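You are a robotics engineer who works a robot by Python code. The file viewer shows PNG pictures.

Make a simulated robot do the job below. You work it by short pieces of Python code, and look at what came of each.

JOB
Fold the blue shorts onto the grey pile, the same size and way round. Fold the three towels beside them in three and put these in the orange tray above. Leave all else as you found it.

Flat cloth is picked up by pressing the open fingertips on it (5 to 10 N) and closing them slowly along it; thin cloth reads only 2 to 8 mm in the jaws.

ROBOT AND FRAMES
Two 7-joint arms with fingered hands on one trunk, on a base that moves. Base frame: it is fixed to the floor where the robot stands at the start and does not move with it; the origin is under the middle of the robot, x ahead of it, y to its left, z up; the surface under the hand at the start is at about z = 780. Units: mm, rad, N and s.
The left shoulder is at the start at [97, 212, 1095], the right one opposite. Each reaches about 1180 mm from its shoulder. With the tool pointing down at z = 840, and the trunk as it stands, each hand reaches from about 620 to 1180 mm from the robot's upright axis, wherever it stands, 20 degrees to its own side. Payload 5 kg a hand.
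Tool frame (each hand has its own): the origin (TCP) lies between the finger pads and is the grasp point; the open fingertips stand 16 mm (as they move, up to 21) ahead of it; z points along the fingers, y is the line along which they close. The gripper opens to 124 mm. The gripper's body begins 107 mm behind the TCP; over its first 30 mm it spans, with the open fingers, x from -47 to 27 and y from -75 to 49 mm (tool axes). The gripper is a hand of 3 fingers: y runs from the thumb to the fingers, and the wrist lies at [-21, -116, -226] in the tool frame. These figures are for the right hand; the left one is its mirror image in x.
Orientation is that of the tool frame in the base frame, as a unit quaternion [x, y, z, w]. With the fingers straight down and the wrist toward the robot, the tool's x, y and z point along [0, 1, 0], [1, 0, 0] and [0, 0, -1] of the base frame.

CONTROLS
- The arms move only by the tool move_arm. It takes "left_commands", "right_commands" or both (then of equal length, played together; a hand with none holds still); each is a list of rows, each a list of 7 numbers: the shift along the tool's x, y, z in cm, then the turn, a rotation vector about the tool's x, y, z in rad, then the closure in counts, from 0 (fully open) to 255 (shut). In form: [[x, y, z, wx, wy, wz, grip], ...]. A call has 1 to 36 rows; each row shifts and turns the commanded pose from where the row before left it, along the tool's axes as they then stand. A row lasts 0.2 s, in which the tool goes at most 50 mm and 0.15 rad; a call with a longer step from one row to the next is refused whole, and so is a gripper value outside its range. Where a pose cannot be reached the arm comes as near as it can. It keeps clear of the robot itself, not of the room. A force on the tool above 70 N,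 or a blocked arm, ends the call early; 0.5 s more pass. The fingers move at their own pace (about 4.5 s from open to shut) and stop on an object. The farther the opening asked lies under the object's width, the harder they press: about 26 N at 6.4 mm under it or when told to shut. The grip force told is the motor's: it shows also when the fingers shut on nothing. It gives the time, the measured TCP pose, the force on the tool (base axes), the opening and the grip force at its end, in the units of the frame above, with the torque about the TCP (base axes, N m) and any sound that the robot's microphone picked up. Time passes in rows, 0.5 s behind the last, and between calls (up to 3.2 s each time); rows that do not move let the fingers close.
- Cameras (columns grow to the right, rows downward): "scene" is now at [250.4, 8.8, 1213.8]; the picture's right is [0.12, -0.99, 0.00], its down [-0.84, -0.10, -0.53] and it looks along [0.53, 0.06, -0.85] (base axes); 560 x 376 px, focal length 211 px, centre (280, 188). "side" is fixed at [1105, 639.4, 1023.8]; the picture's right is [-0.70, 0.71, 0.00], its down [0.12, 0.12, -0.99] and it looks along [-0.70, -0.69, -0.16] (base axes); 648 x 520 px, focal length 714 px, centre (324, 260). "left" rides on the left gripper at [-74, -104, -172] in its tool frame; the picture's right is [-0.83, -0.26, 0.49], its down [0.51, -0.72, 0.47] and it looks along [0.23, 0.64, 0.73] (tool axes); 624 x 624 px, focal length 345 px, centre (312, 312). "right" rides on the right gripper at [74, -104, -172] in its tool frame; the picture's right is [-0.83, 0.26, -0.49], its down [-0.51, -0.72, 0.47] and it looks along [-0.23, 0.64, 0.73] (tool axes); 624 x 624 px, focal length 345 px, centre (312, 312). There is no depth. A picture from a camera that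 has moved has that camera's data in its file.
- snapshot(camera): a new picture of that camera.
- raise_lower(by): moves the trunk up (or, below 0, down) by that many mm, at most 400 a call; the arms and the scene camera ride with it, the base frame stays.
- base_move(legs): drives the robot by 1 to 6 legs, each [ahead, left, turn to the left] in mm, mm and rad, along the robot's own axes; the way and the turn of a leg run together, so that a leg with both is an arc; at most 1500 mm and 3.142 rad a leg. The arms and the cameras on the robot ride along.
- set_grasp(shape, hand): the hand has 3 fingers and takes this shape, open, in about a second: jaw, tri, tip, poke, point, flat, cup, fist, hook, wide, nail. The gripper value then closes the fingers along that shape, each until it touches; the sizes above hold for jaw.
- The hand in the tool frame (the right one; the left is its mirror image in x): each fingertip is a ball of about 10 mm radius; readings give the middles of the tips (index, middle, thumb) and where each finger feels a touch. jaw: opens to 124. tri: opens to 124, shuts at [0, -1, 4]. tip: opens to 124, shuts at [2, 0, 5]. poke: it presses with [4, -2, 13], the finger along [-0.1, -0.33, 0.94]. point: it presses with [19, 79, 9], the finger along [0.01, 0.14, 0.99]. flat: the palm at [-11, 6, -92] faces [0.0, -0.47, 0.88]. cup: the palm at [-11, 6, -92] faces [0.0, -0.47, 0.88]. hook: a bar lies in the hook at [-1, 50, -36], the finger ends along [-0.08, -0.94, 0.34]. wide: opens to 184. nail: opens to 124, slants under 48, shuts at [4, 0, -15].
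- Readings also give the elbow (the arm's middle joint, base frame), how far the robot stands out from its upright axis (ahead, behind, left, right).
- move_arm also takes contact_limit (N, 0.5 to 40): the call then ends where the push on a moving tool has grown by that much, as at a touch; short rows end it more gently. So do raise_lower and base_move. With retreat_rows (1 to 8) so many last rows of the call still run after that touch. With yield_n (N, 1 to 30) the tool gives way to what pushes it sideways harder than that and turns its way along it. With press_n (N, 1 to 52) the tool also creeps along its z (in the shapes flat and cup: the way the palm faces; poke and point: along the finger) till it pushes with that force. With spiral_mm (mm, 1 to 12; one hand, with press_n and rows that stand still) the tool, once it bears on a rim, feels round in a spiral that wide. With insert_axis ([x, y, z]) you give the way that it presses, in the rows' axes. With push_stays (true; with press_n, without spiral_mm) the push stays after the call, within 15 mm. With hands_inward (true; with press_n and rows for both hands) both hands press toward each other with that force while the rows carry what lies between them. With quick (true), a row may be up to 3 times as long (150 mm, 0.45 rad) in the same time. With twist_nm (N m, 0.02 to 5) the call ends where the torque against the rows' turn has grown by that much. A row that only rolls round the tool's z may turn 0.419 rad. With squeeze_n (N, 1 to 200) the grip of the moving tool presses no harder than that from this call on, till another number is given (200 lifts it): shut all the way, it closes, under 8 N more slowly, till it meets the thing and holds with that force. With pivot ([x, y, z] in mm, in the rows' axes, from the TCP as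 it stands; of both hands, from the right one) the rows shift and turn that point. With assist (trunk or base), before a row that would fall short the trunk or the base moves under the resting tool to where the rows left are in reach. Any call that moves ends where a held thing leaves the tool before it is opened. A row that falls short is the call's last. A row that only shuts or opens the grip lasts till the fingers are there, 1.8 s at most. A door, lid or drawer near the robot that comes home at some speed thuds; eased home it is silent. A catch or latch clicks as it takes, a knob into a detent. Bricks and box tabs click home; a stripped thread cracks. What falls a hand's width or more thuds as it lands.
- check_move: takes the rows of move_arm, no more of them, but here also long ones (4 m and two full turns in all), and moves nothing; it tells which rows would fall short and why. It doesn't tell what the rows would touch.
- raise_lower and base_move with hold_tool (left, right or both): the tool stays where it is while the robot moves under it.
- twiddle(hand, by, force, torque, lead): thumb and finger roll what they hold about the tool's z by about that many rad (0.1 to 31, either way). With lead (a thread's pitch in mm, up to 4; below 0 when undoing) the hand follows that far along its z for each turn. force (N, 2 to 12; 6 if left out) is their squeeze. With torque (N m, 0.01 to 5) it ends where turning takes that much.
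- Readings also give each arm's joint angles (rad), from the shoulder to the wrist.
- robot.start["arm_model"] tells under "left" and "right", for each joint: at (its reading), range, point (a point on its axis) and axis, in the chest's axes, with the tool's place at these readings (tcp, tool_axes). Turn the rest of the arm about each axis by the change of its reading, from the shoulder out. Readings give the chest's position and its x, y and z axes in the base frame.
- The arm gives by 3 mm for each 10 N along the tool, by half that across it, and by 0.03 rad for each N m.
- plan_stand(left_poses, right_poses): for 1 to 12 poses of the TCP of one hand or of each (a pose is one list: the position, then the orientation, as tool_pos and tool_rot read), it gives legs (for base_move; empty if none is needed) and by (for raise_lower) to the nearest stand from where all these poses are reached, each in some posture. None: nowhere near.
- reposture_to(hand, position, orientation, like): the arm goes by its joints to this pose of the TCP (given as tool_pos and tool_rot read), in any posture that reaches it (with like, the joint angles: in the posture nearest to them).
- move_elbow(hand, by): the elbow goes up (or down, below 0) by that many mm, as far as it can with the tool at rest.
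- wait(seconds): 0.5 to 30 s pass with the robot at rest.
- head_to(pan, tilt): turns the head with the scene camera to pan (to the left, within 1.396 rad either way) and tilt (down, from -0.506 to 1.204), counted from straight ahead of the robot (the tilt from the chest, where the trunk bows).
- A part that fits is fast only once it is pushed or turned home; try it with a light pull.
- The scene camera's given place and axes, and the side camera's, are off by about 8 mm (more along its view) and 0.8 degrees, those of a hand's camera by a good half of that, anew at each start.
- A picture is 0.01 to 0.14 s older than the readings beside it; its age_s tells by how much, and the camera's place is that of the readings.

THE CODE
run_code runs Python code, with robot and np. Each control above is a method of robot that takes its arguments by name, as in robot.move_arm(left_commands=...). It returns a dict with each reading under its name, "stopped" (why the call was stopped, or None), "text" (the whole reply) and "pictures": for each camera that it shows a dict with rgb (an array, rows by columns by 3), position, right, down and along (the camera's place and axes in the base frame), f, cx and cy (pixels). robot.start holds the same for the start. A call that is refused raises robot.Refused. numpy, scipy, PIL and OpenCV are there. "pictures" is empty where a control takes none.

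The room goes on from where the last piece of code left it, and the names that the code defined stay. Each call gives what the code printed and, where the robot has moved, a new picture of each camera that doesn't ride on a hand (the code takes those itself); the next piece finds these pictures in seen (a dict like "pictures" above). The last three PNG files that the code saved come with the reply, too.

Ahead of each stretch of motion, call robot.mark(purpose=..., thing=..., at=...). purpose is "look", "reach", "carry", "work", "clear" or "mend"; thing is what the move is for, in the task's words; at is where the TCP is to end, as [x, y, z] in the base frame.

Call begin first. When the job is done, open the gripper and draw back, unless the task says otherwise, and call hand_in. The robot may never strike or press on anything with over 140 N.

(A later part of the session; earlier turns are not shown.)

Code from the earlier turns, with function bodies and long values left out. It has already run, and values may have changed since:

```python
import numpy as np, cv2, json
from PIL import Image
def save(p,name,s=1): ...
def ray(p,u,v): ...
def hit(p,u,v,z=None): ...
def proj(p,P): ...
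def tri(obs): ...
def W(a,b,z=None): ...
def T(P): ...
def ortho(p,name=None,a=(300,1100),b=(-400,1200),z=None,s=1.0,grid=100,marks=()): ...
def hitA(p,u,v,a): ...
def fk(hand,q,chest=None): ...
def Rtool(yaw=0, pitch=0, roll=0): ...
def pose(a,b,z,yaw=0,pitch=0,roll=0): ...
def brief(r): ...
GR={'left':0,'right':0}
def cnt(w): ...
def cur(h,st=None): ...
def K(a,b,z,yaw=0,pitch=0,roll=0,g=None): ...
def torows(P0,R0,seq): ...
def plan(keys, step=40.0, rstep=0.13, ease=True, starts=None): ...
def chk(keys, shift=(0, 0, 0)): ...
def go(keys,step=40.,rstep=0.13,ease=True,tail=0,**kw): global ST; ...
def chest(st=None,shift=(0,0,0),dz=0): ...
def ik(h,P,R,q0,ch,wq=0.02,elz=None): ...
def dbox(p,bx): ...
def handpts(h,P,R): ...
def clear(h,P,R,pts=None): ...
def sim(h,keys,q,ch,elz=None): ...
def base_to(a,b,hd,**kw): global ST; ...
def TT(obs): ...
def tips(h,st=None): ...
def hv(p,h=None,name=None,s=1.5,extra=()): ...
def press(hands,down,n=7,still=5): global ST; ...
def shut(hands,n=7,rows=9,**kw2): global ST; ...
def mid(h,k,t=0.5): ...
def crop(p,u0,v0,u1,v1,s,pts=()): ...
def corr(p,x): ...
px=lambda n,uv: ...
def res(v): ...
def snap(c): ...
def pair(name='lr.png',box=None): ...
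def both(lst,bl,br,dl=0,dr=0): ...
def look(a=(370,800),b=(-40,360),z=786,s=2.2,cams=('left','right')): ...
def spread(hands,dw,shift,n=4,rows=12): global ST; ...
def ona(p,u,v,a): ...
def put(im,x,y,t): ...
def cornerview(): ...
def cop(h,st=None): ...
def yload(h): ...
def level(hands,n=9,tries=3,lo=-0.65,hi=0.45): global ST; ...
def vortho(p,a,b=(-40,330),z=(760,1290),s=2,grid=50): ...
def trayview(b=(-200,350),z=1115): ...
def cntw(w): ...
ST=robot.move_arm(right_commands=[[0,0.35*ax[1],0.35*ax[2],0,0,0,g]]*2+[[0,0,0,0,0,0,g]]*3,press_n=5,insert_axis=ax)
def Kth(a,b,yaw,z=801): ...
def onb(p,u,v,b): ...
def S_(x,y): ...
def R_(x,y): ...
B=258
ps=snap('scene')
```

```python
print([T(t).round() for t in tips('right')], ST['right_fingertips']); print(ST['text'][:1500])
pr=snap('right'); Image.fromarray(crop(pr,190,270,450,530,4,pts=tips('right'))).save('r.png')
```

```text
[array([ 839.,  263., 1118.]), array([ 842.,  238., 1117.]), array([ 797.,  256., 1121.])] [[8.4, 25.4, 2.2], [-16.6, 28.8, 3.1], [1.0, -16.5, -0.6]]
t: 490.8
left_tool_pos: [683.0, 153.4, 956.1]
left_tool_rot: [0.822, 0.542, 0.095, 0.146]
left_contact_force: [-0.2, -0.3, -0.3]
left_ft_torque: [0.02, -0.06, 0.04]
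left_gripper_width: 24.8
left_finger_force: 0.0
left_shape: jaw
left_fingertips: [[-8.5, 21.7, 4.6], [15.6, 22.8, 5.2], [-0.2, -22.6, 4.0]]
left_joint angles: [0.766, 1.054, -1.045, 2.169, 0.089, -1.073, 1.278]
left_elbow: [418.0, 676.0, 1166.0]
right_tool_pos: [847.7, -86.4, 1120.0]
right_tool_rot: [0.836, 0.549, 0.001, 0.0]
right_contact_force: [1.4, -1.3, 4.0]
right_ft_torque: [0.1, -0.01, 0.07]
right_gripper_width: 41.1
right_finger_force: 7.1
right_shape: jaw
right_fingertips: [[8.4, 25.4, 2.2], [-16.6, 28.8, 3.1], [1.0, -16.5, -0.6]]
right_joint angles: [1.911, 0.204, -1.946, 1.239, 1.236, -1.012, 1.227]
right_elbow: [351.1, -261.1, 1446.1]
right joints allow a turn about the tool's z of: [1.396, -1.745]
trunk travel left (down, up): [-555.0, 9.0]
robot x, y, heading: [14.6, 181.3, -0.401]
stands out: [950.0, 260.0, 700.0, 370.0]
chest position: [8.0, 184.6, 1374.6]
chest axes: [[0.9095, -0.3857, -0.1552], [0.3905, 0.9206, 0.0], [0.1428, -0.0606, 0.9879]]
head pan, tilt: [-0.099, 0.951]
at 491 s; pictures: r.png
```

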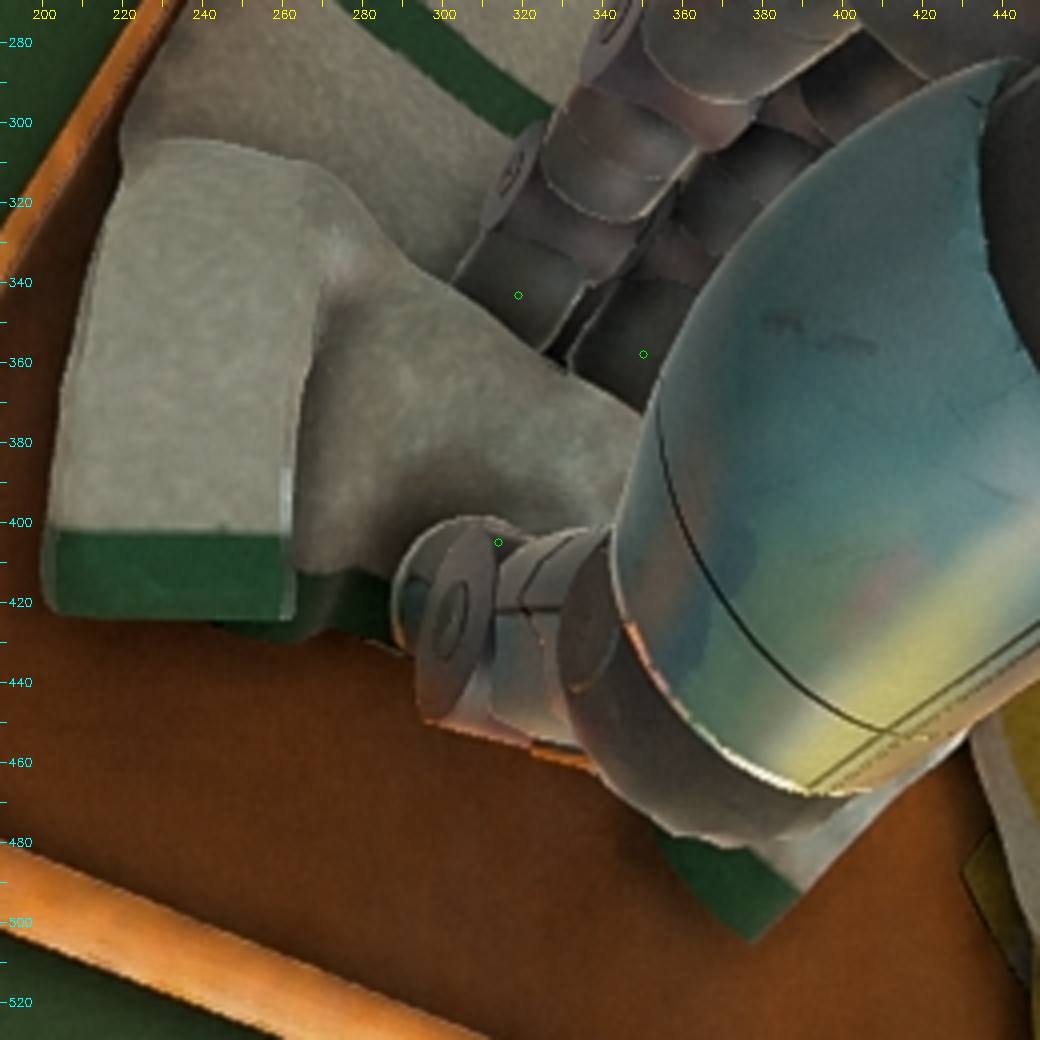

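```python
spread(['right'],14,-7,n=3,rows=8); brief(ST); print([T(t).round() for t in tips('right')], ST['right_fingertips'])
trayview(b=(100,400))
```

```text
stopped None t 494.1
left T [567.2 410.2 956.5] F [-0.1, 0.0, -0.2] w 24.8 ff 0.0 elbow [ 118.  786. 1166.] q [0.766, 1.054, -1.045, 2.169, 0.089, -1.073, 1.278]
right T [ 805.4  254.8 1121.8] F [0.9, -0.8, 3.0] w 67.7 ff 0.1 elbow [ 424. -106. 1448.] q [1.916, 0.215, -1.944, 1.267, 1.229, -1.023, 1.241]
robot [-58. 172.] 0.2 chest [ -66.  173. 1375.] [-555.0, 9.0] [0.9096, -0.3857, -0.1546]
[array([ 849.,  264., 1118.]), array([ 849.,  240., 1117.]), array([ 762.,  256., 1118.])] [[9.4, 44.1, 3.9], [-15.0, 44.1, 5.1], [0.8, -43.7, 4.1]]
at 494 s; pictures: scene, side, r.png, o.png
```

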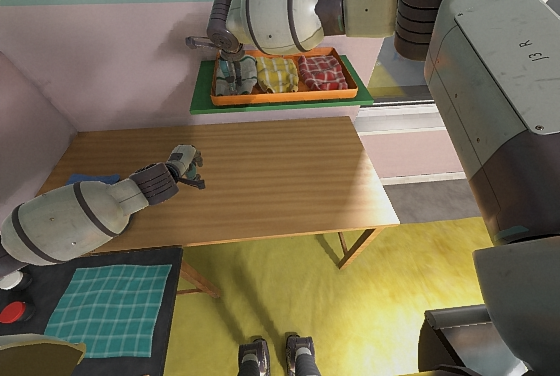

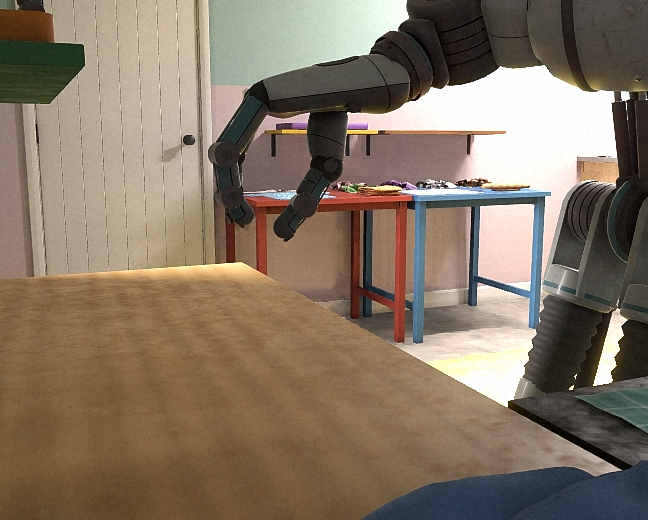

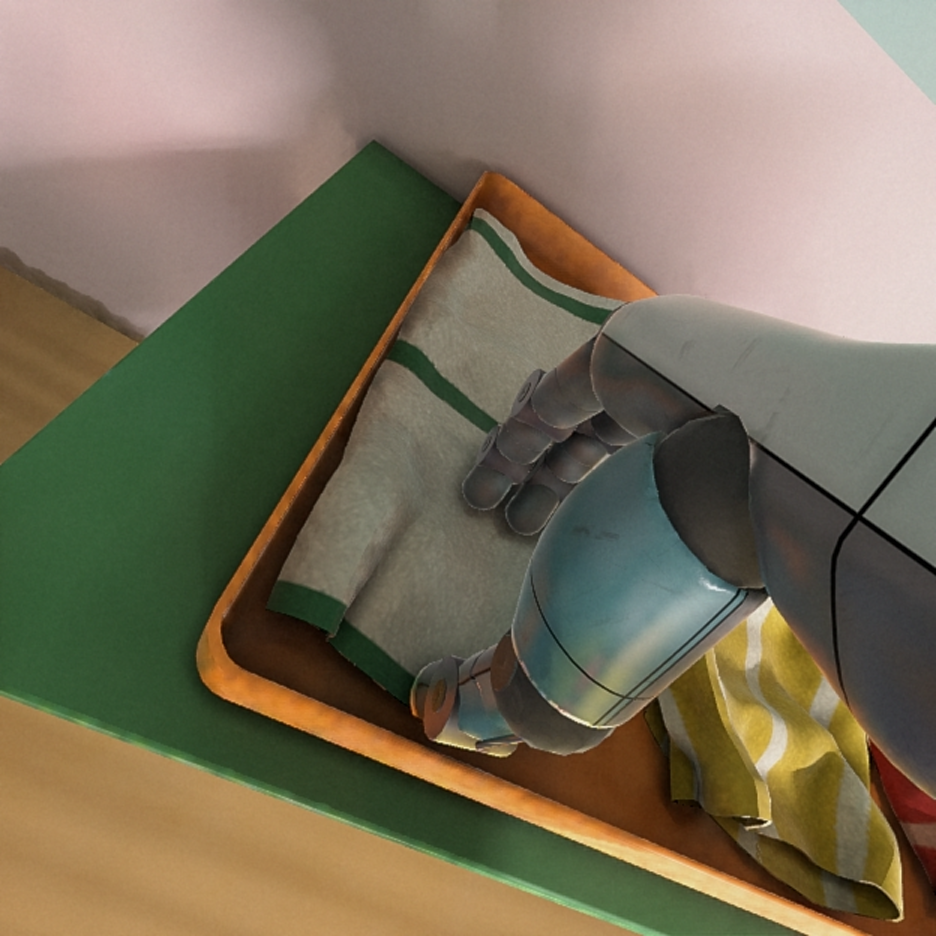

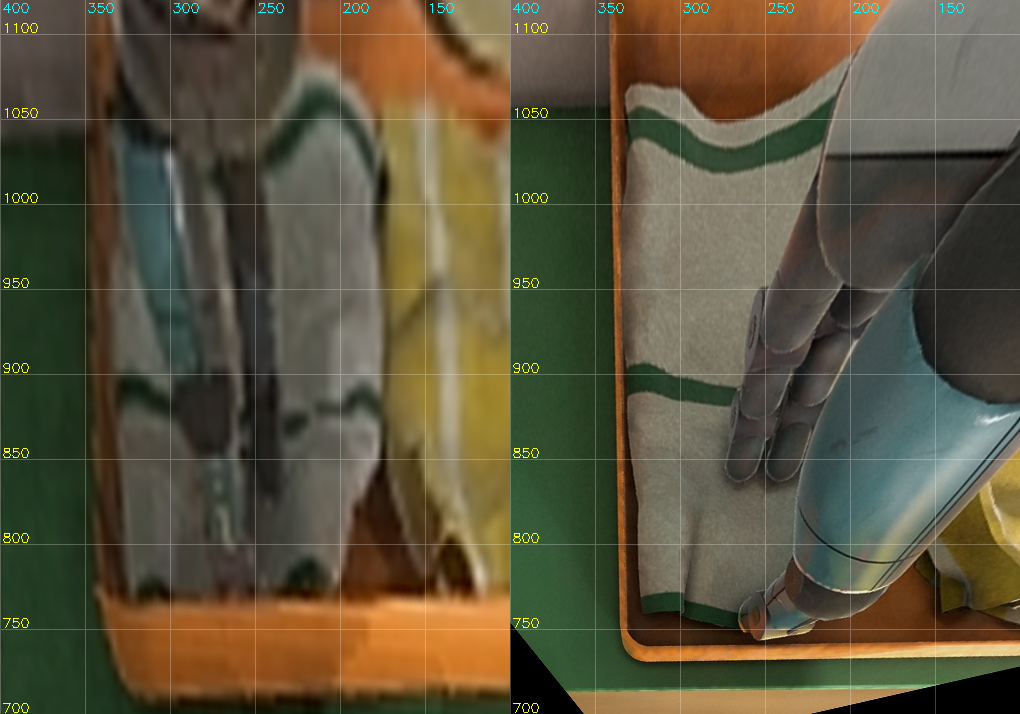

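```python
robot.mark(purpose='clear',thing='green-striped towel in the orange tray',at=list(map(float,W(770,150,1290))))
go({'right':[K(807,255,1150,0,0),K(800,230,1210,0,5),K(780,150,1290,0,14)]},step=28); brief(ST)
if ST['stopped']:
    go({'right':[K(800,230,1210,0,5),K(780,150,1290,0,14)]},step=28); brief(ST)
ps=snap('scene'); Image.fromarray(ps['rgb'][0:120,180:380]).resize((1400,840),Image.BICUBIC).save('sc.png')
trayview(b=(-200,380))
```

```text
stopped None t 496.7
left T [567.4 410.3 955.9] F [0.1, -0.1, -0.1] w 24.8 ff 0.1 elbow [ 117.  785. 1167.] q [0.764, 1.054, -1.047, 2.168, 0.089, -1.072, 1.278]
right T [ 780.7  150.4 1288.4] F [-0.3, -0.7, 0.2] w 67.3 ff 0.0 elbow [ 361. -230. 1539.] q [2.142, 0.485, -1.932, 1.611, 1.065, -1.052, 1.342]
robot [-58. 172.] 0.2 chest [ -66.  173. 1375.] [-555.0, 9.0] [0.9099, -0.3859, -0.1522]
at 497 s; pictures: scene, side, sc.png, r.png, o.png
```

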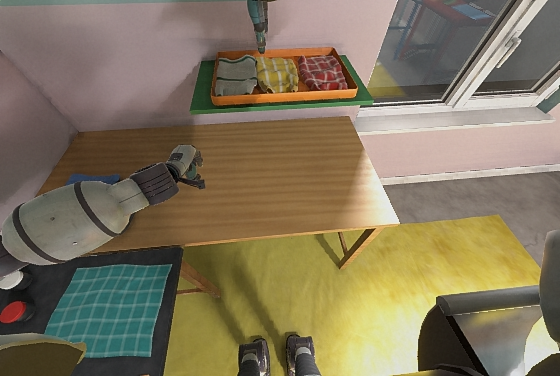

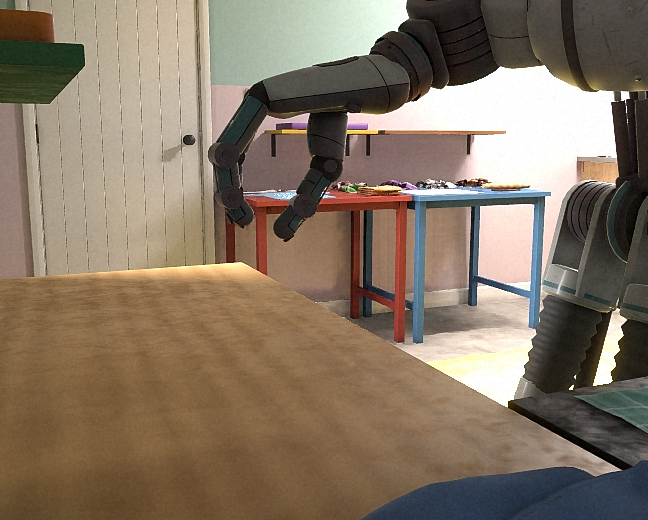

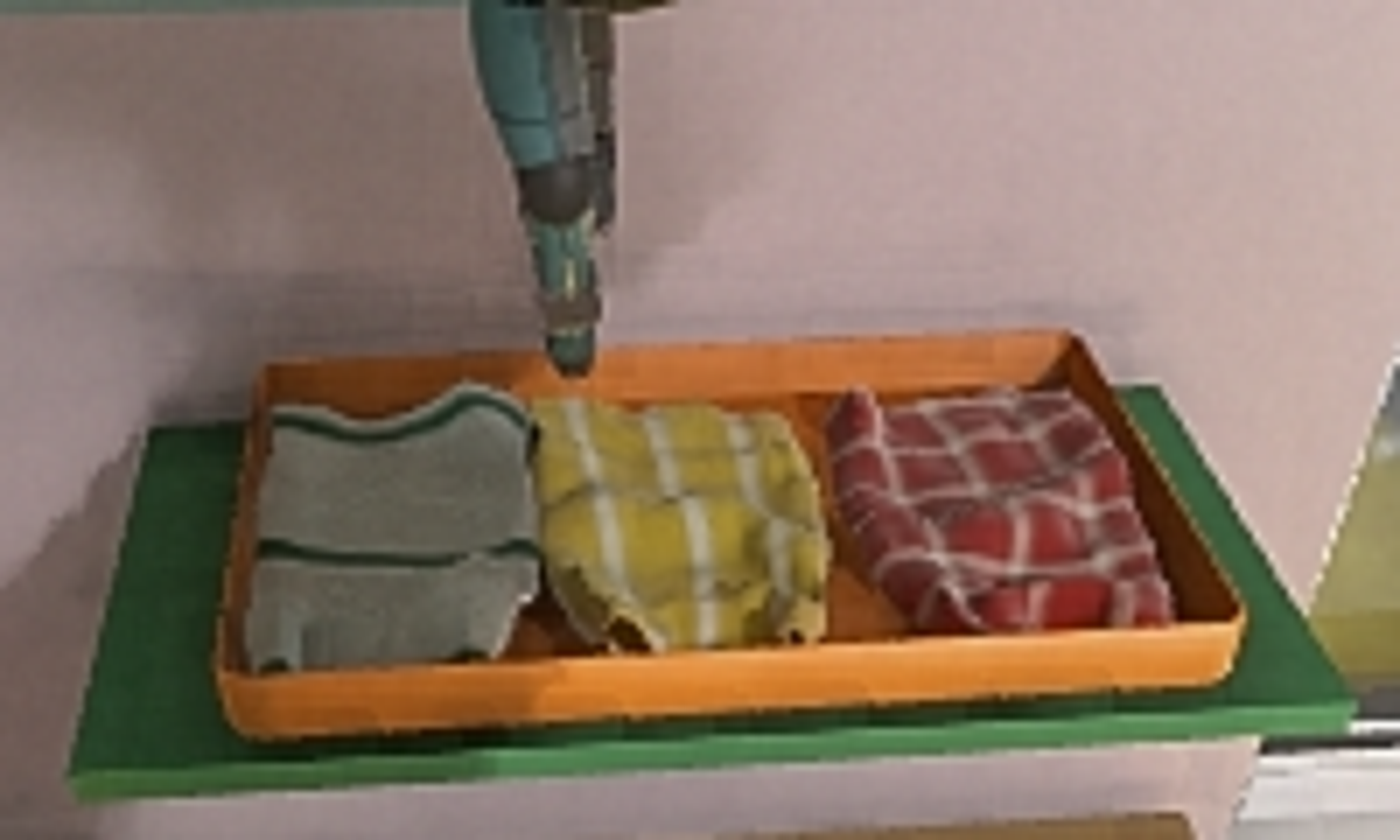

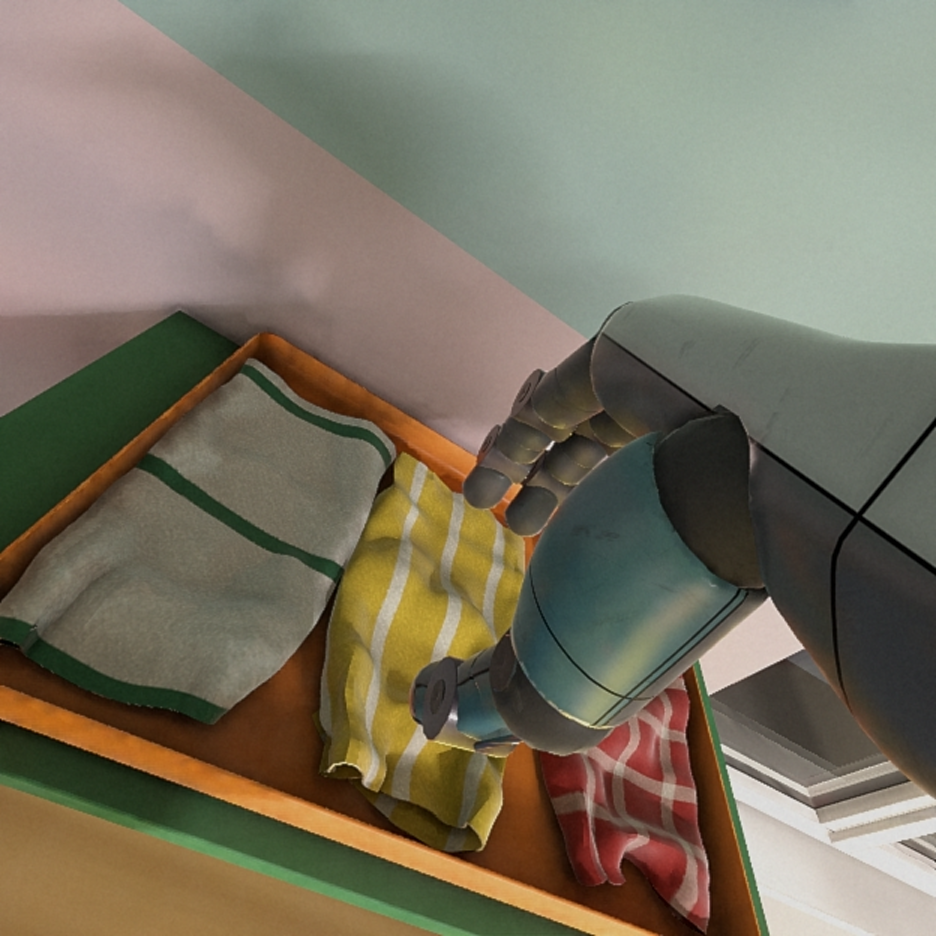

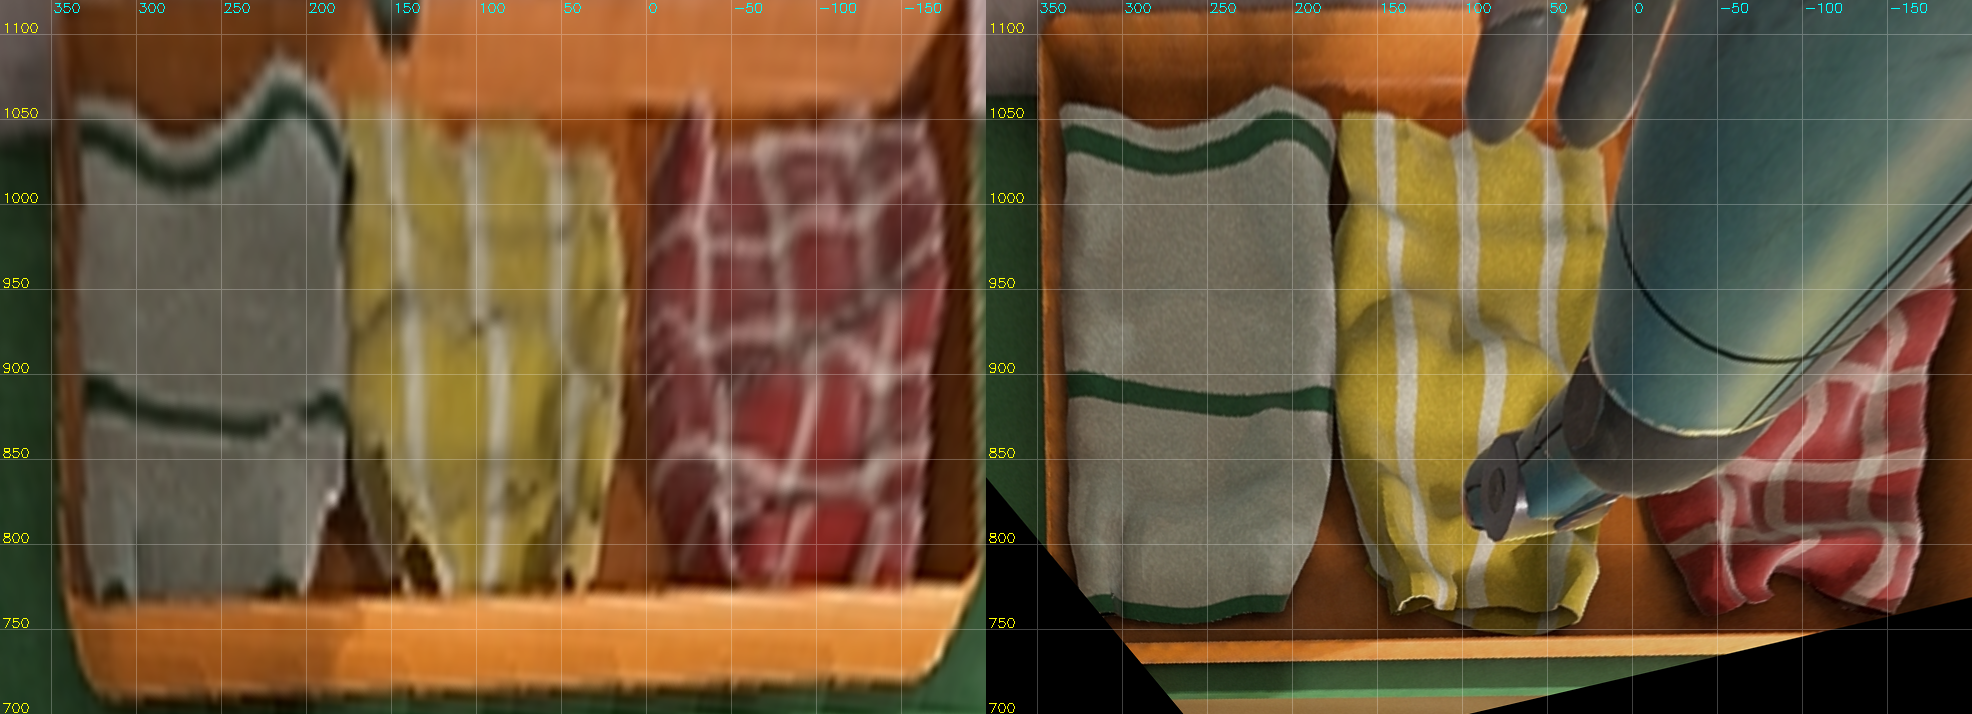

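```python
robot.mark(purpose='clear',thing='orange tray',at=list(map(float,W(750,-110,1290))))
k={'right':[K(765,20,1295,0,14,g=cnt(90)),K(750,-110,1290,0,14,g=0)]}
print(chk(k)[:200])
pr_prev=snap('right')
go(k,step=36); brief(ST)
trayview(b=(-200,380)); pr=snap('right')
ps=snap('scene'); Image.fromarray(ps['rgb'][20:120,200:380]).resize((1440,800),Image.BICUBIC).save('sc.png')
```

```text
every row is in reach
right fingertips at the last pose, as now bent (base frame): [[689.0, -405.0, 1298.0], [680.0, -427.0, 1297.0], [607.0, -380.0, 1276.0]]
stopped None t 499.2
left T [567.2 410.1 955.9] F [-0.2, -0.1, -0.6] w 24.8 ff 0.1 elbow [ 118.  786. 1166.] q [0.766, 1.054, -1.047, 2.169, 0.089, -1.072, 1.278]
right T [ 750.1 -110.2 1291.4] F [0.0, -0.9, 0.7] w 116.9 ff 0.0 elbow [ 236. -405. 1505.] q [2.218, 0.939, -2.002, 1.752, 1.115, -0.913, 1.033]
robot [-58. 172.] 0.2 chest [ -66.  173. 1375.] [-555.0, 9.0] [0.9097, -0.3857, -0.1541]
at 500 s; pictures: scene, side, r.png, o.png, sc.png
```

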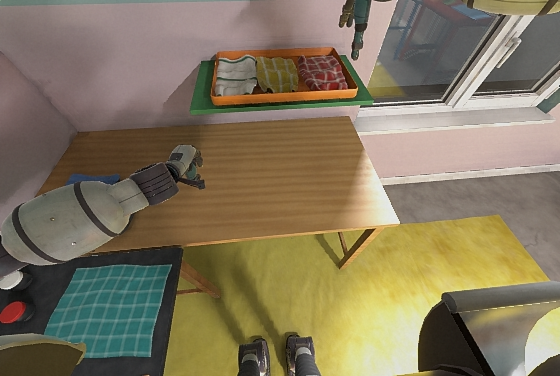

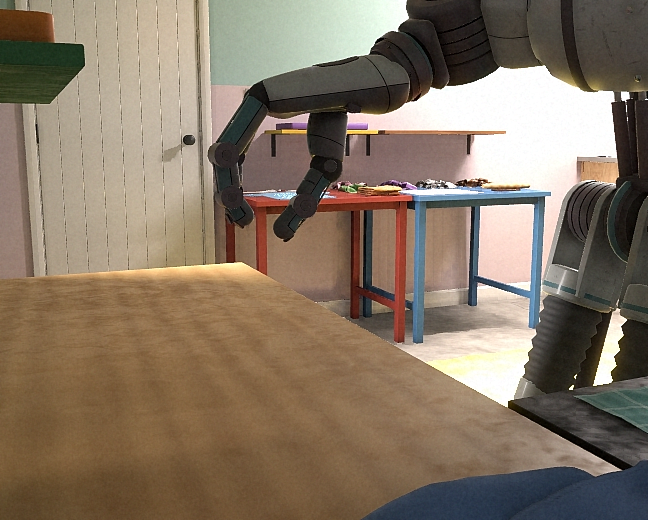

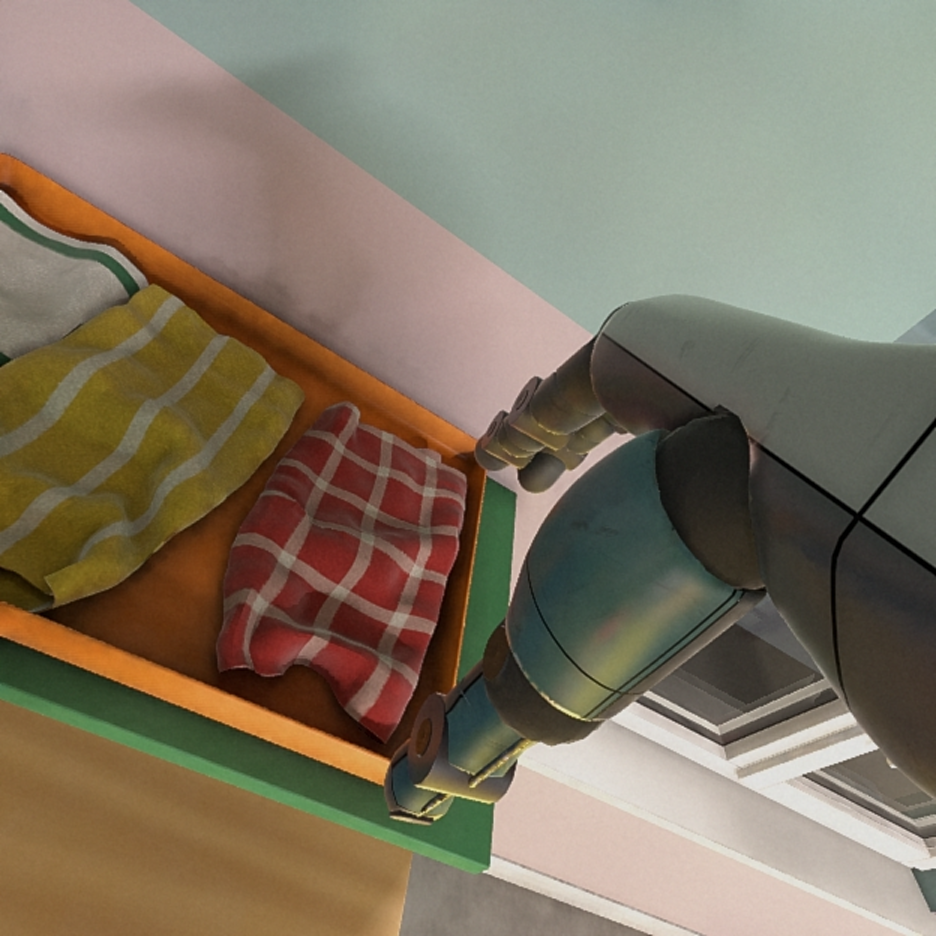

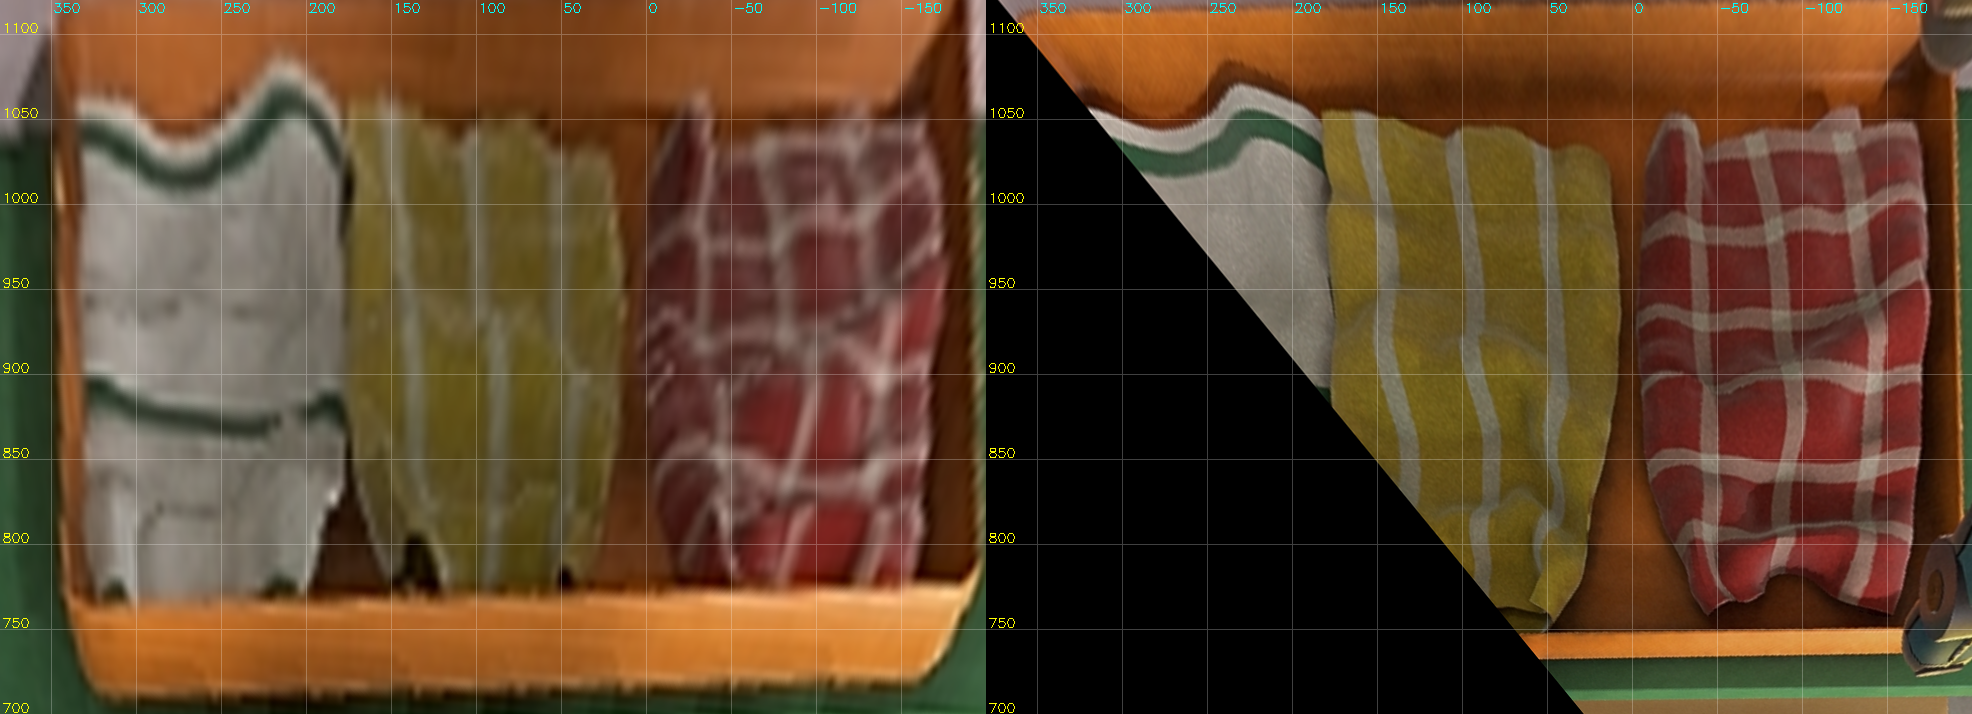

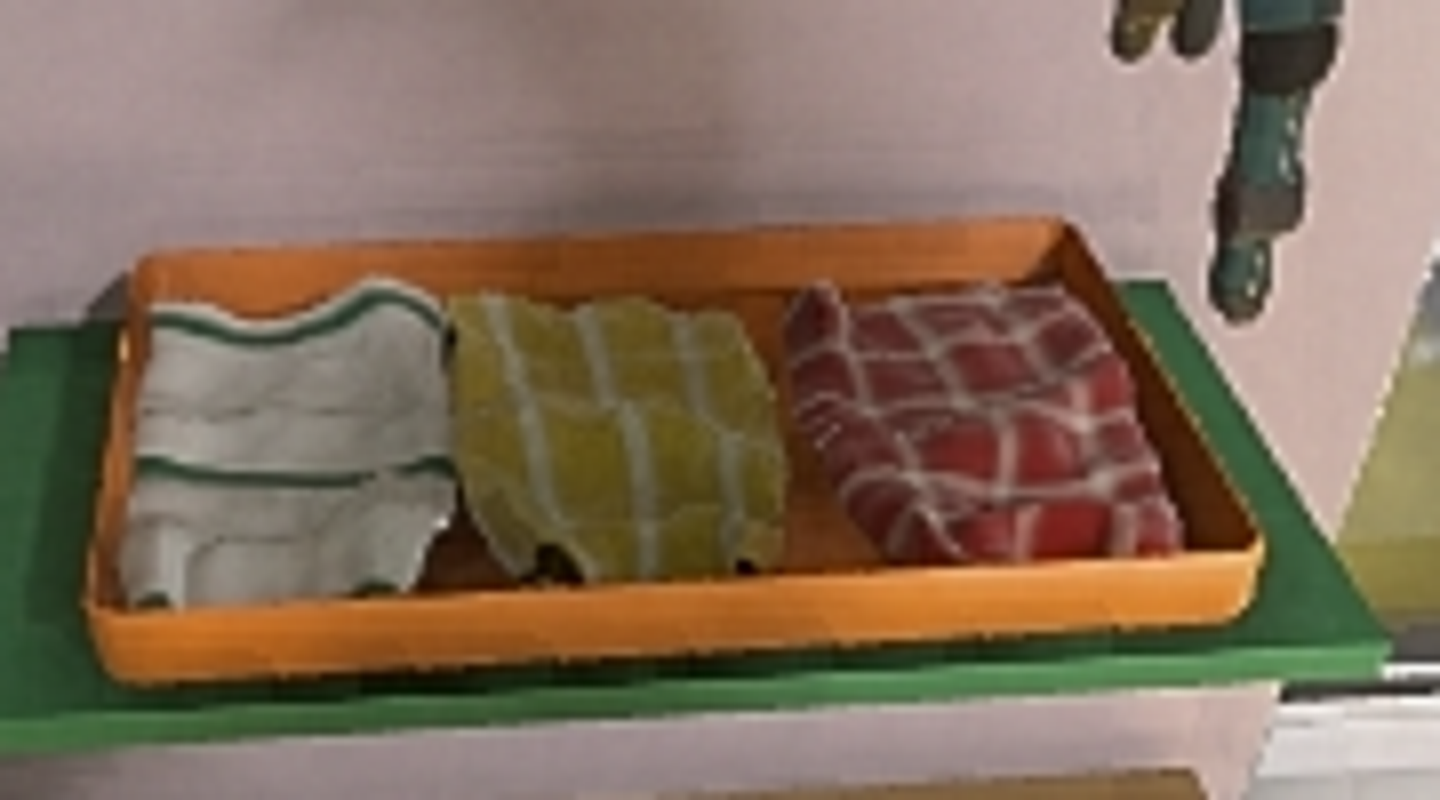

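```python
def stereo(p1,p2,a,b,zs=np.arange(1104,1165,2.),s=1.0,win=15):
    best=None;costs=[]
    for z in zs:
        i1=ortho(p1,None,a=a,b=b,z=z,s=s,grid=0).astype(np.float32); i2=ortho(p2,None,a=a,b=b,z=z,s=s,grid=0).astype(np.float32)
        g1=i1[...,2]; g2=i2[...,2]
        f=lambda x: cv2.blur(x,(win,win))
        m1,m2=f(g1),f(g2); c=(f(g1*g2)-m1*m2)/np.sqrt((f(g1*g1)-m1*m1+4)*(f(g2*g2)-m2*m2+4))
        costs.append(c)
    C=np.array(costs); return zs[C.argmax(0)],C.max(0)
Zm,Cm=stereo(pr_prev,pr,(740,1080),(-180,200),win=21)
col=cv2.applyColorMap(np.clip((Zm-1104)/60*255,0,255).astype(np.uint8),cv2.COLORMAP_JET)[...,::-1].copy(); col[Cm<0.85]=0
a1=ortho(pr_prev,None,a=(740,1080),b=(-180,200),z=1120,s=1.6,grid=50); a2=ortho(pr,None,a=(740,1080),b=(-180,200),z=1120,s=1.6,grid=50)
Image.fromarray(np.hstack([a1,a2,cv2.resize(col,(a1.shape[1],a1.shape[0]),interpolation=cv2.INTER_NEAREST)])).save('o.png')
for aa in (775,790,810,830,850,900,935,990,1030):
    print(aa,[ (int(Zm[1080-aa,200-bb]-1104) if Cm[1080-aa,200-bb]>0.85 else -1) for bb in (140,90,45,-15,-40,-85,-135,-155)])
```

```text
775 [-1, -1, -1, -1, -1, -1, 38, -1]
790 [-1, -1, -1, -1, 22, -1, -1, -1]
810 [-1, -1, -1, -1, 22, -1, -1, -1]
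830 [-1, -1, -1, -1, -1, -1, 8, -1]
850 [10, -1, -1, -1, -1, -1, 10, 14]
900 [26, -1, 38, -1, -1, -1, -1, -1]
935 [-1, -1, 6, -1, -1, -1, -1, 24]
990 [-1, 12, 14, -1, -1, -1, -1, -1]
1030 [24, -1, 14, -1, -1, -1, -1, -1]
at 500 s; pictures: o.png
```

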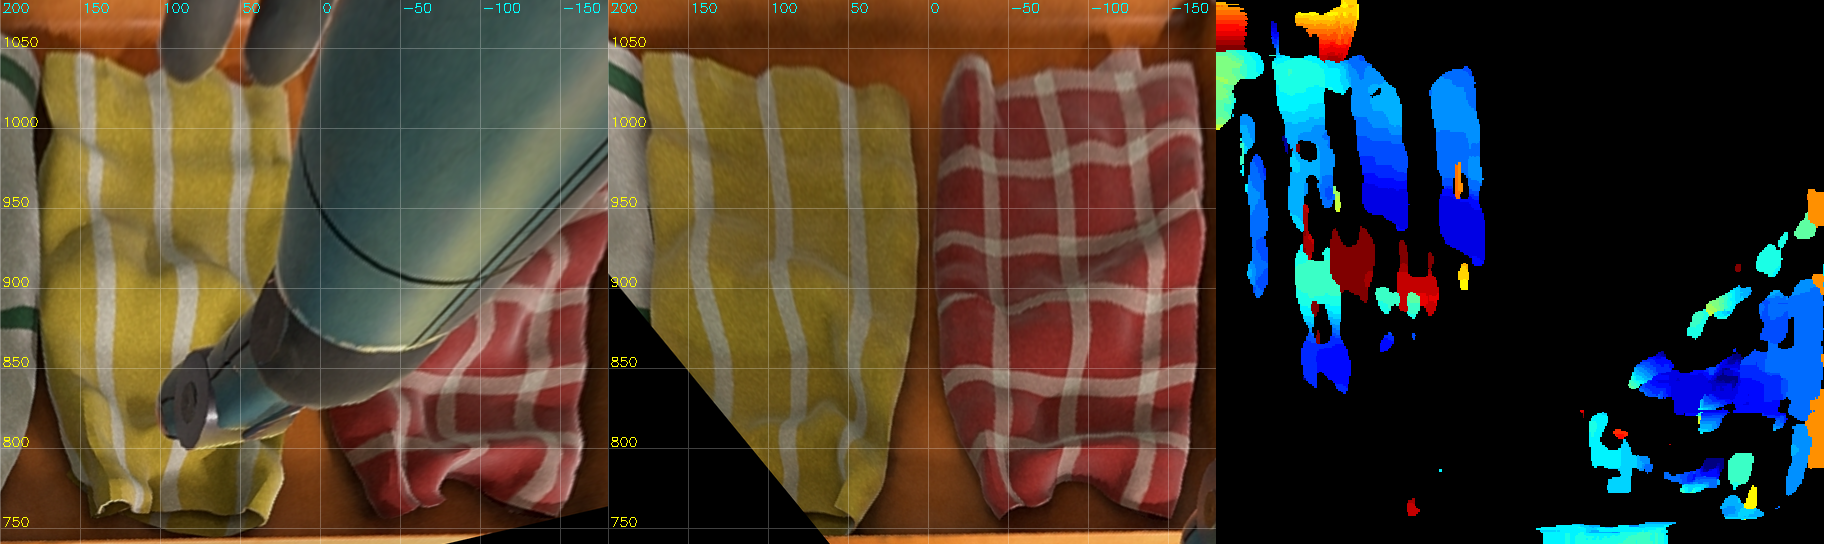

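```python
robot.mark(purpose='clear',thing='orange tray and table',at=list(map(float,W(560,-130,1240))))
k={'right':[K(660,-120,1280,0,17,g=0),K(560,-130,1240,0,22,g=0)],'left':[K(550,400,975,0,21,g=cnt(75)),K(530,385,1000,0,22,g=0)]}
print(chk(k)[:120])
go(k,step=24,tail=6); brief(ST)
ps=snap('scene'); Image.fromarray(ps['rgb']).resize((1400,940),Image.BICUBIC).save('sc.png')
p0=robot.start['pictures']['scene']; Image.fromarray(p0['rgb']).resize((1400,940),Image.BICUBIC).save('sc0.png')
pl=snap('left'); hv(pl,None,'l.png',1.5)
```

```text
every row is in reach
left fingertips at the last pose, as now bent (base frame): [[656.0, 128.0, 1004.0], [666.0, 150.0
stopped None t 503.8
left T [ 530.2  385.  1000.2] F [0.2, -0.1, -0.4] w 118.4 ff 0.1 elbow [ 115.  789. 1170.] q [0.763, 1.065, -1.03, 2.313, 0.066, -1.199, 1.29]
right T [ 560.5 -130.3 1239.6] F [0.1, -1.4, 0.1] w 115.4 ff 0.0 elbow [  89. -496. 1428.] q [2.238, 1.333, -2.044, 2.33, 0.707, -1.028, 1.286]
robot [-58. 172.] 0.2 chest [ -66.  173. 1375.] [-555.0, 9.0] [0.9098, -0.3858, -0.1531]
at 505 s; pictures: scene, side, sc.png, sc0.png, l.png
```

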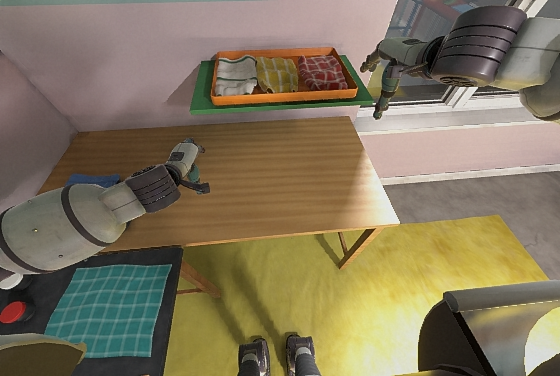

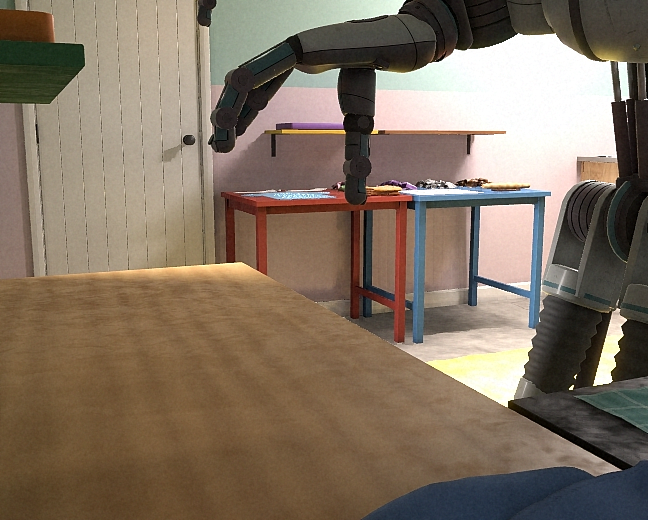

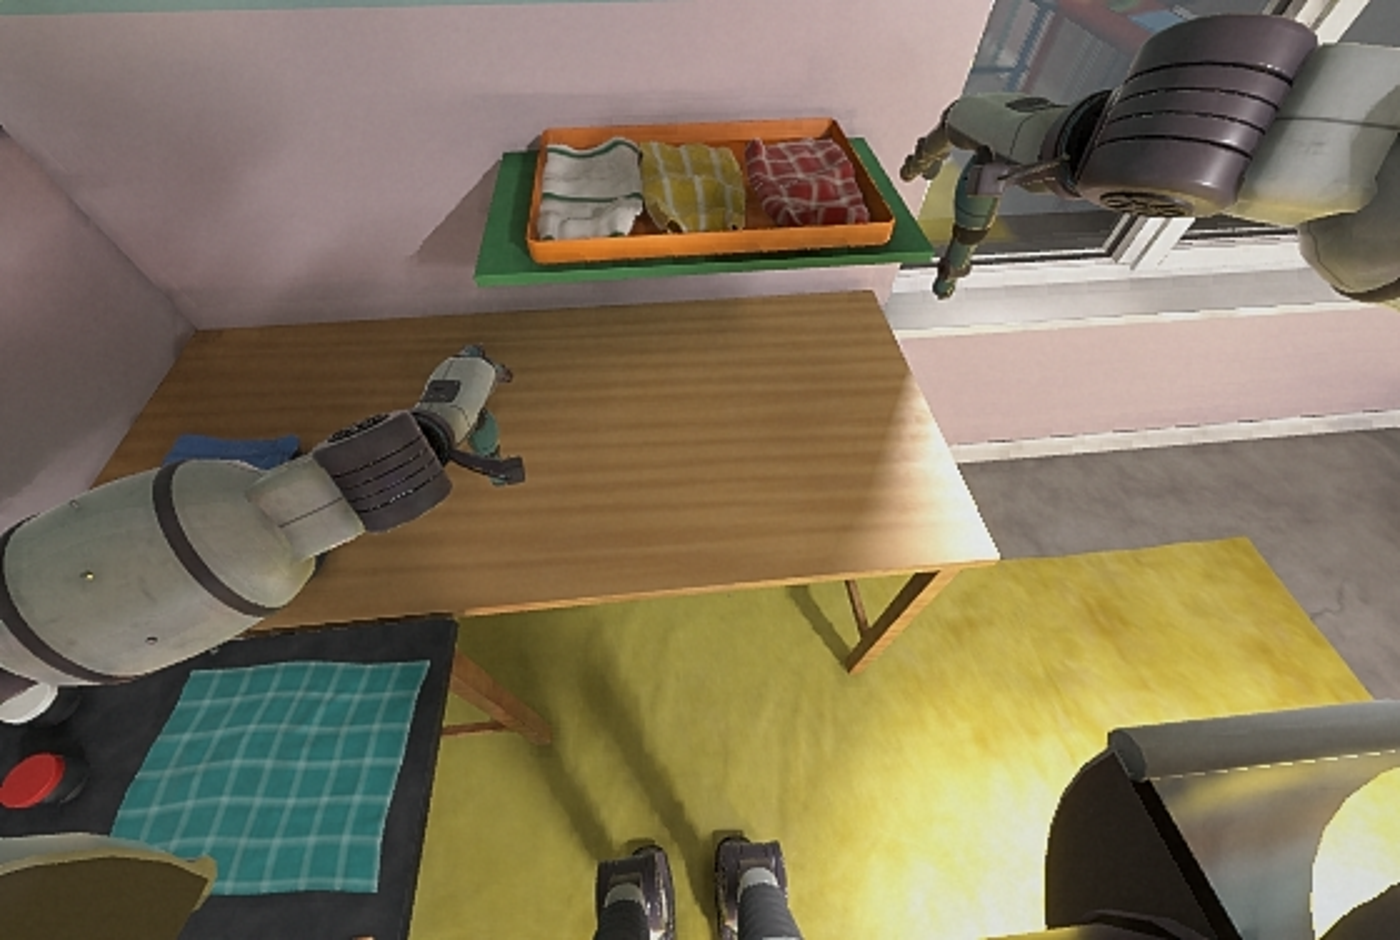

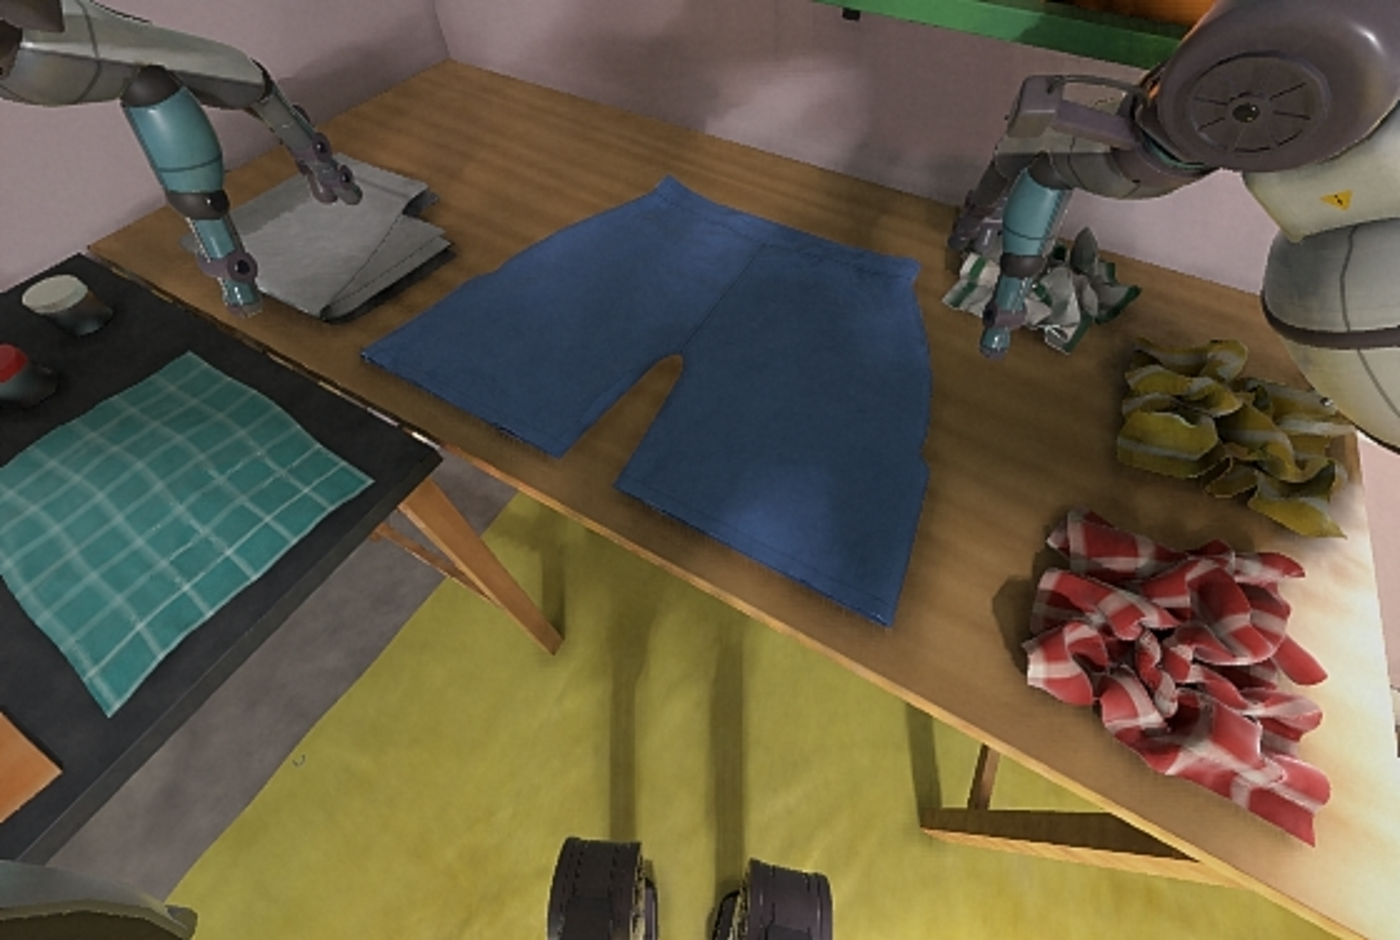

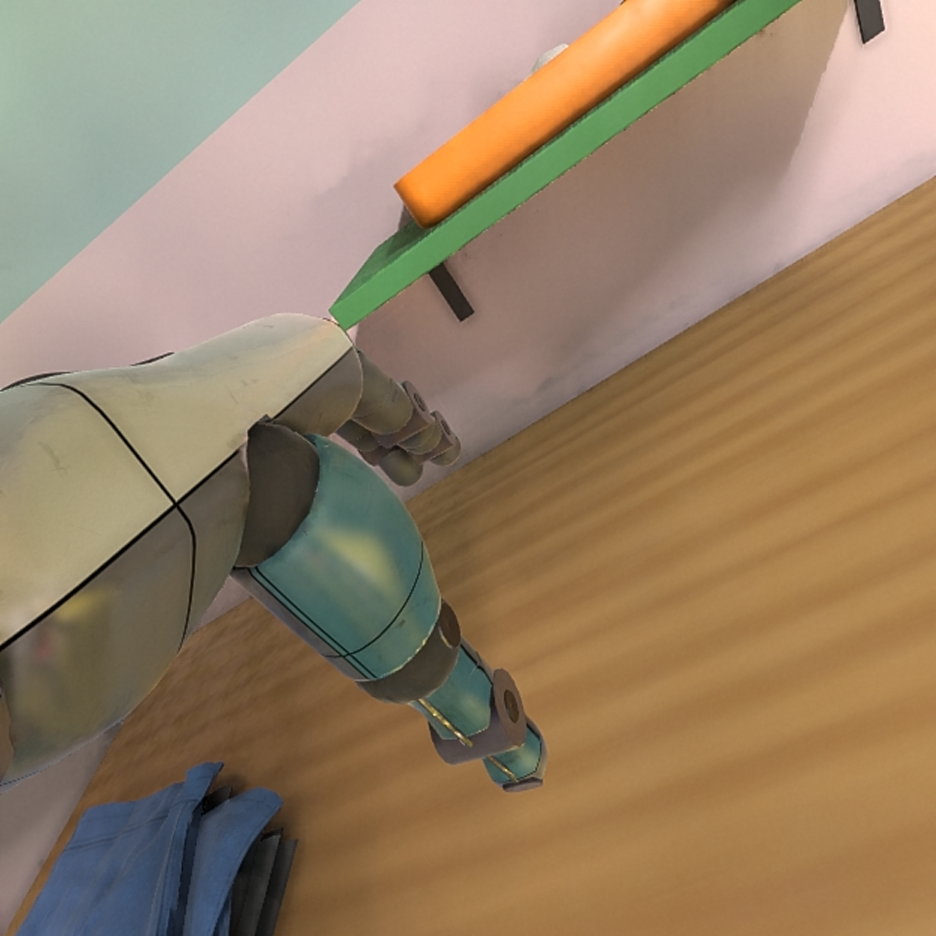

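Request:
hand_in()

```text
Handed in.
```

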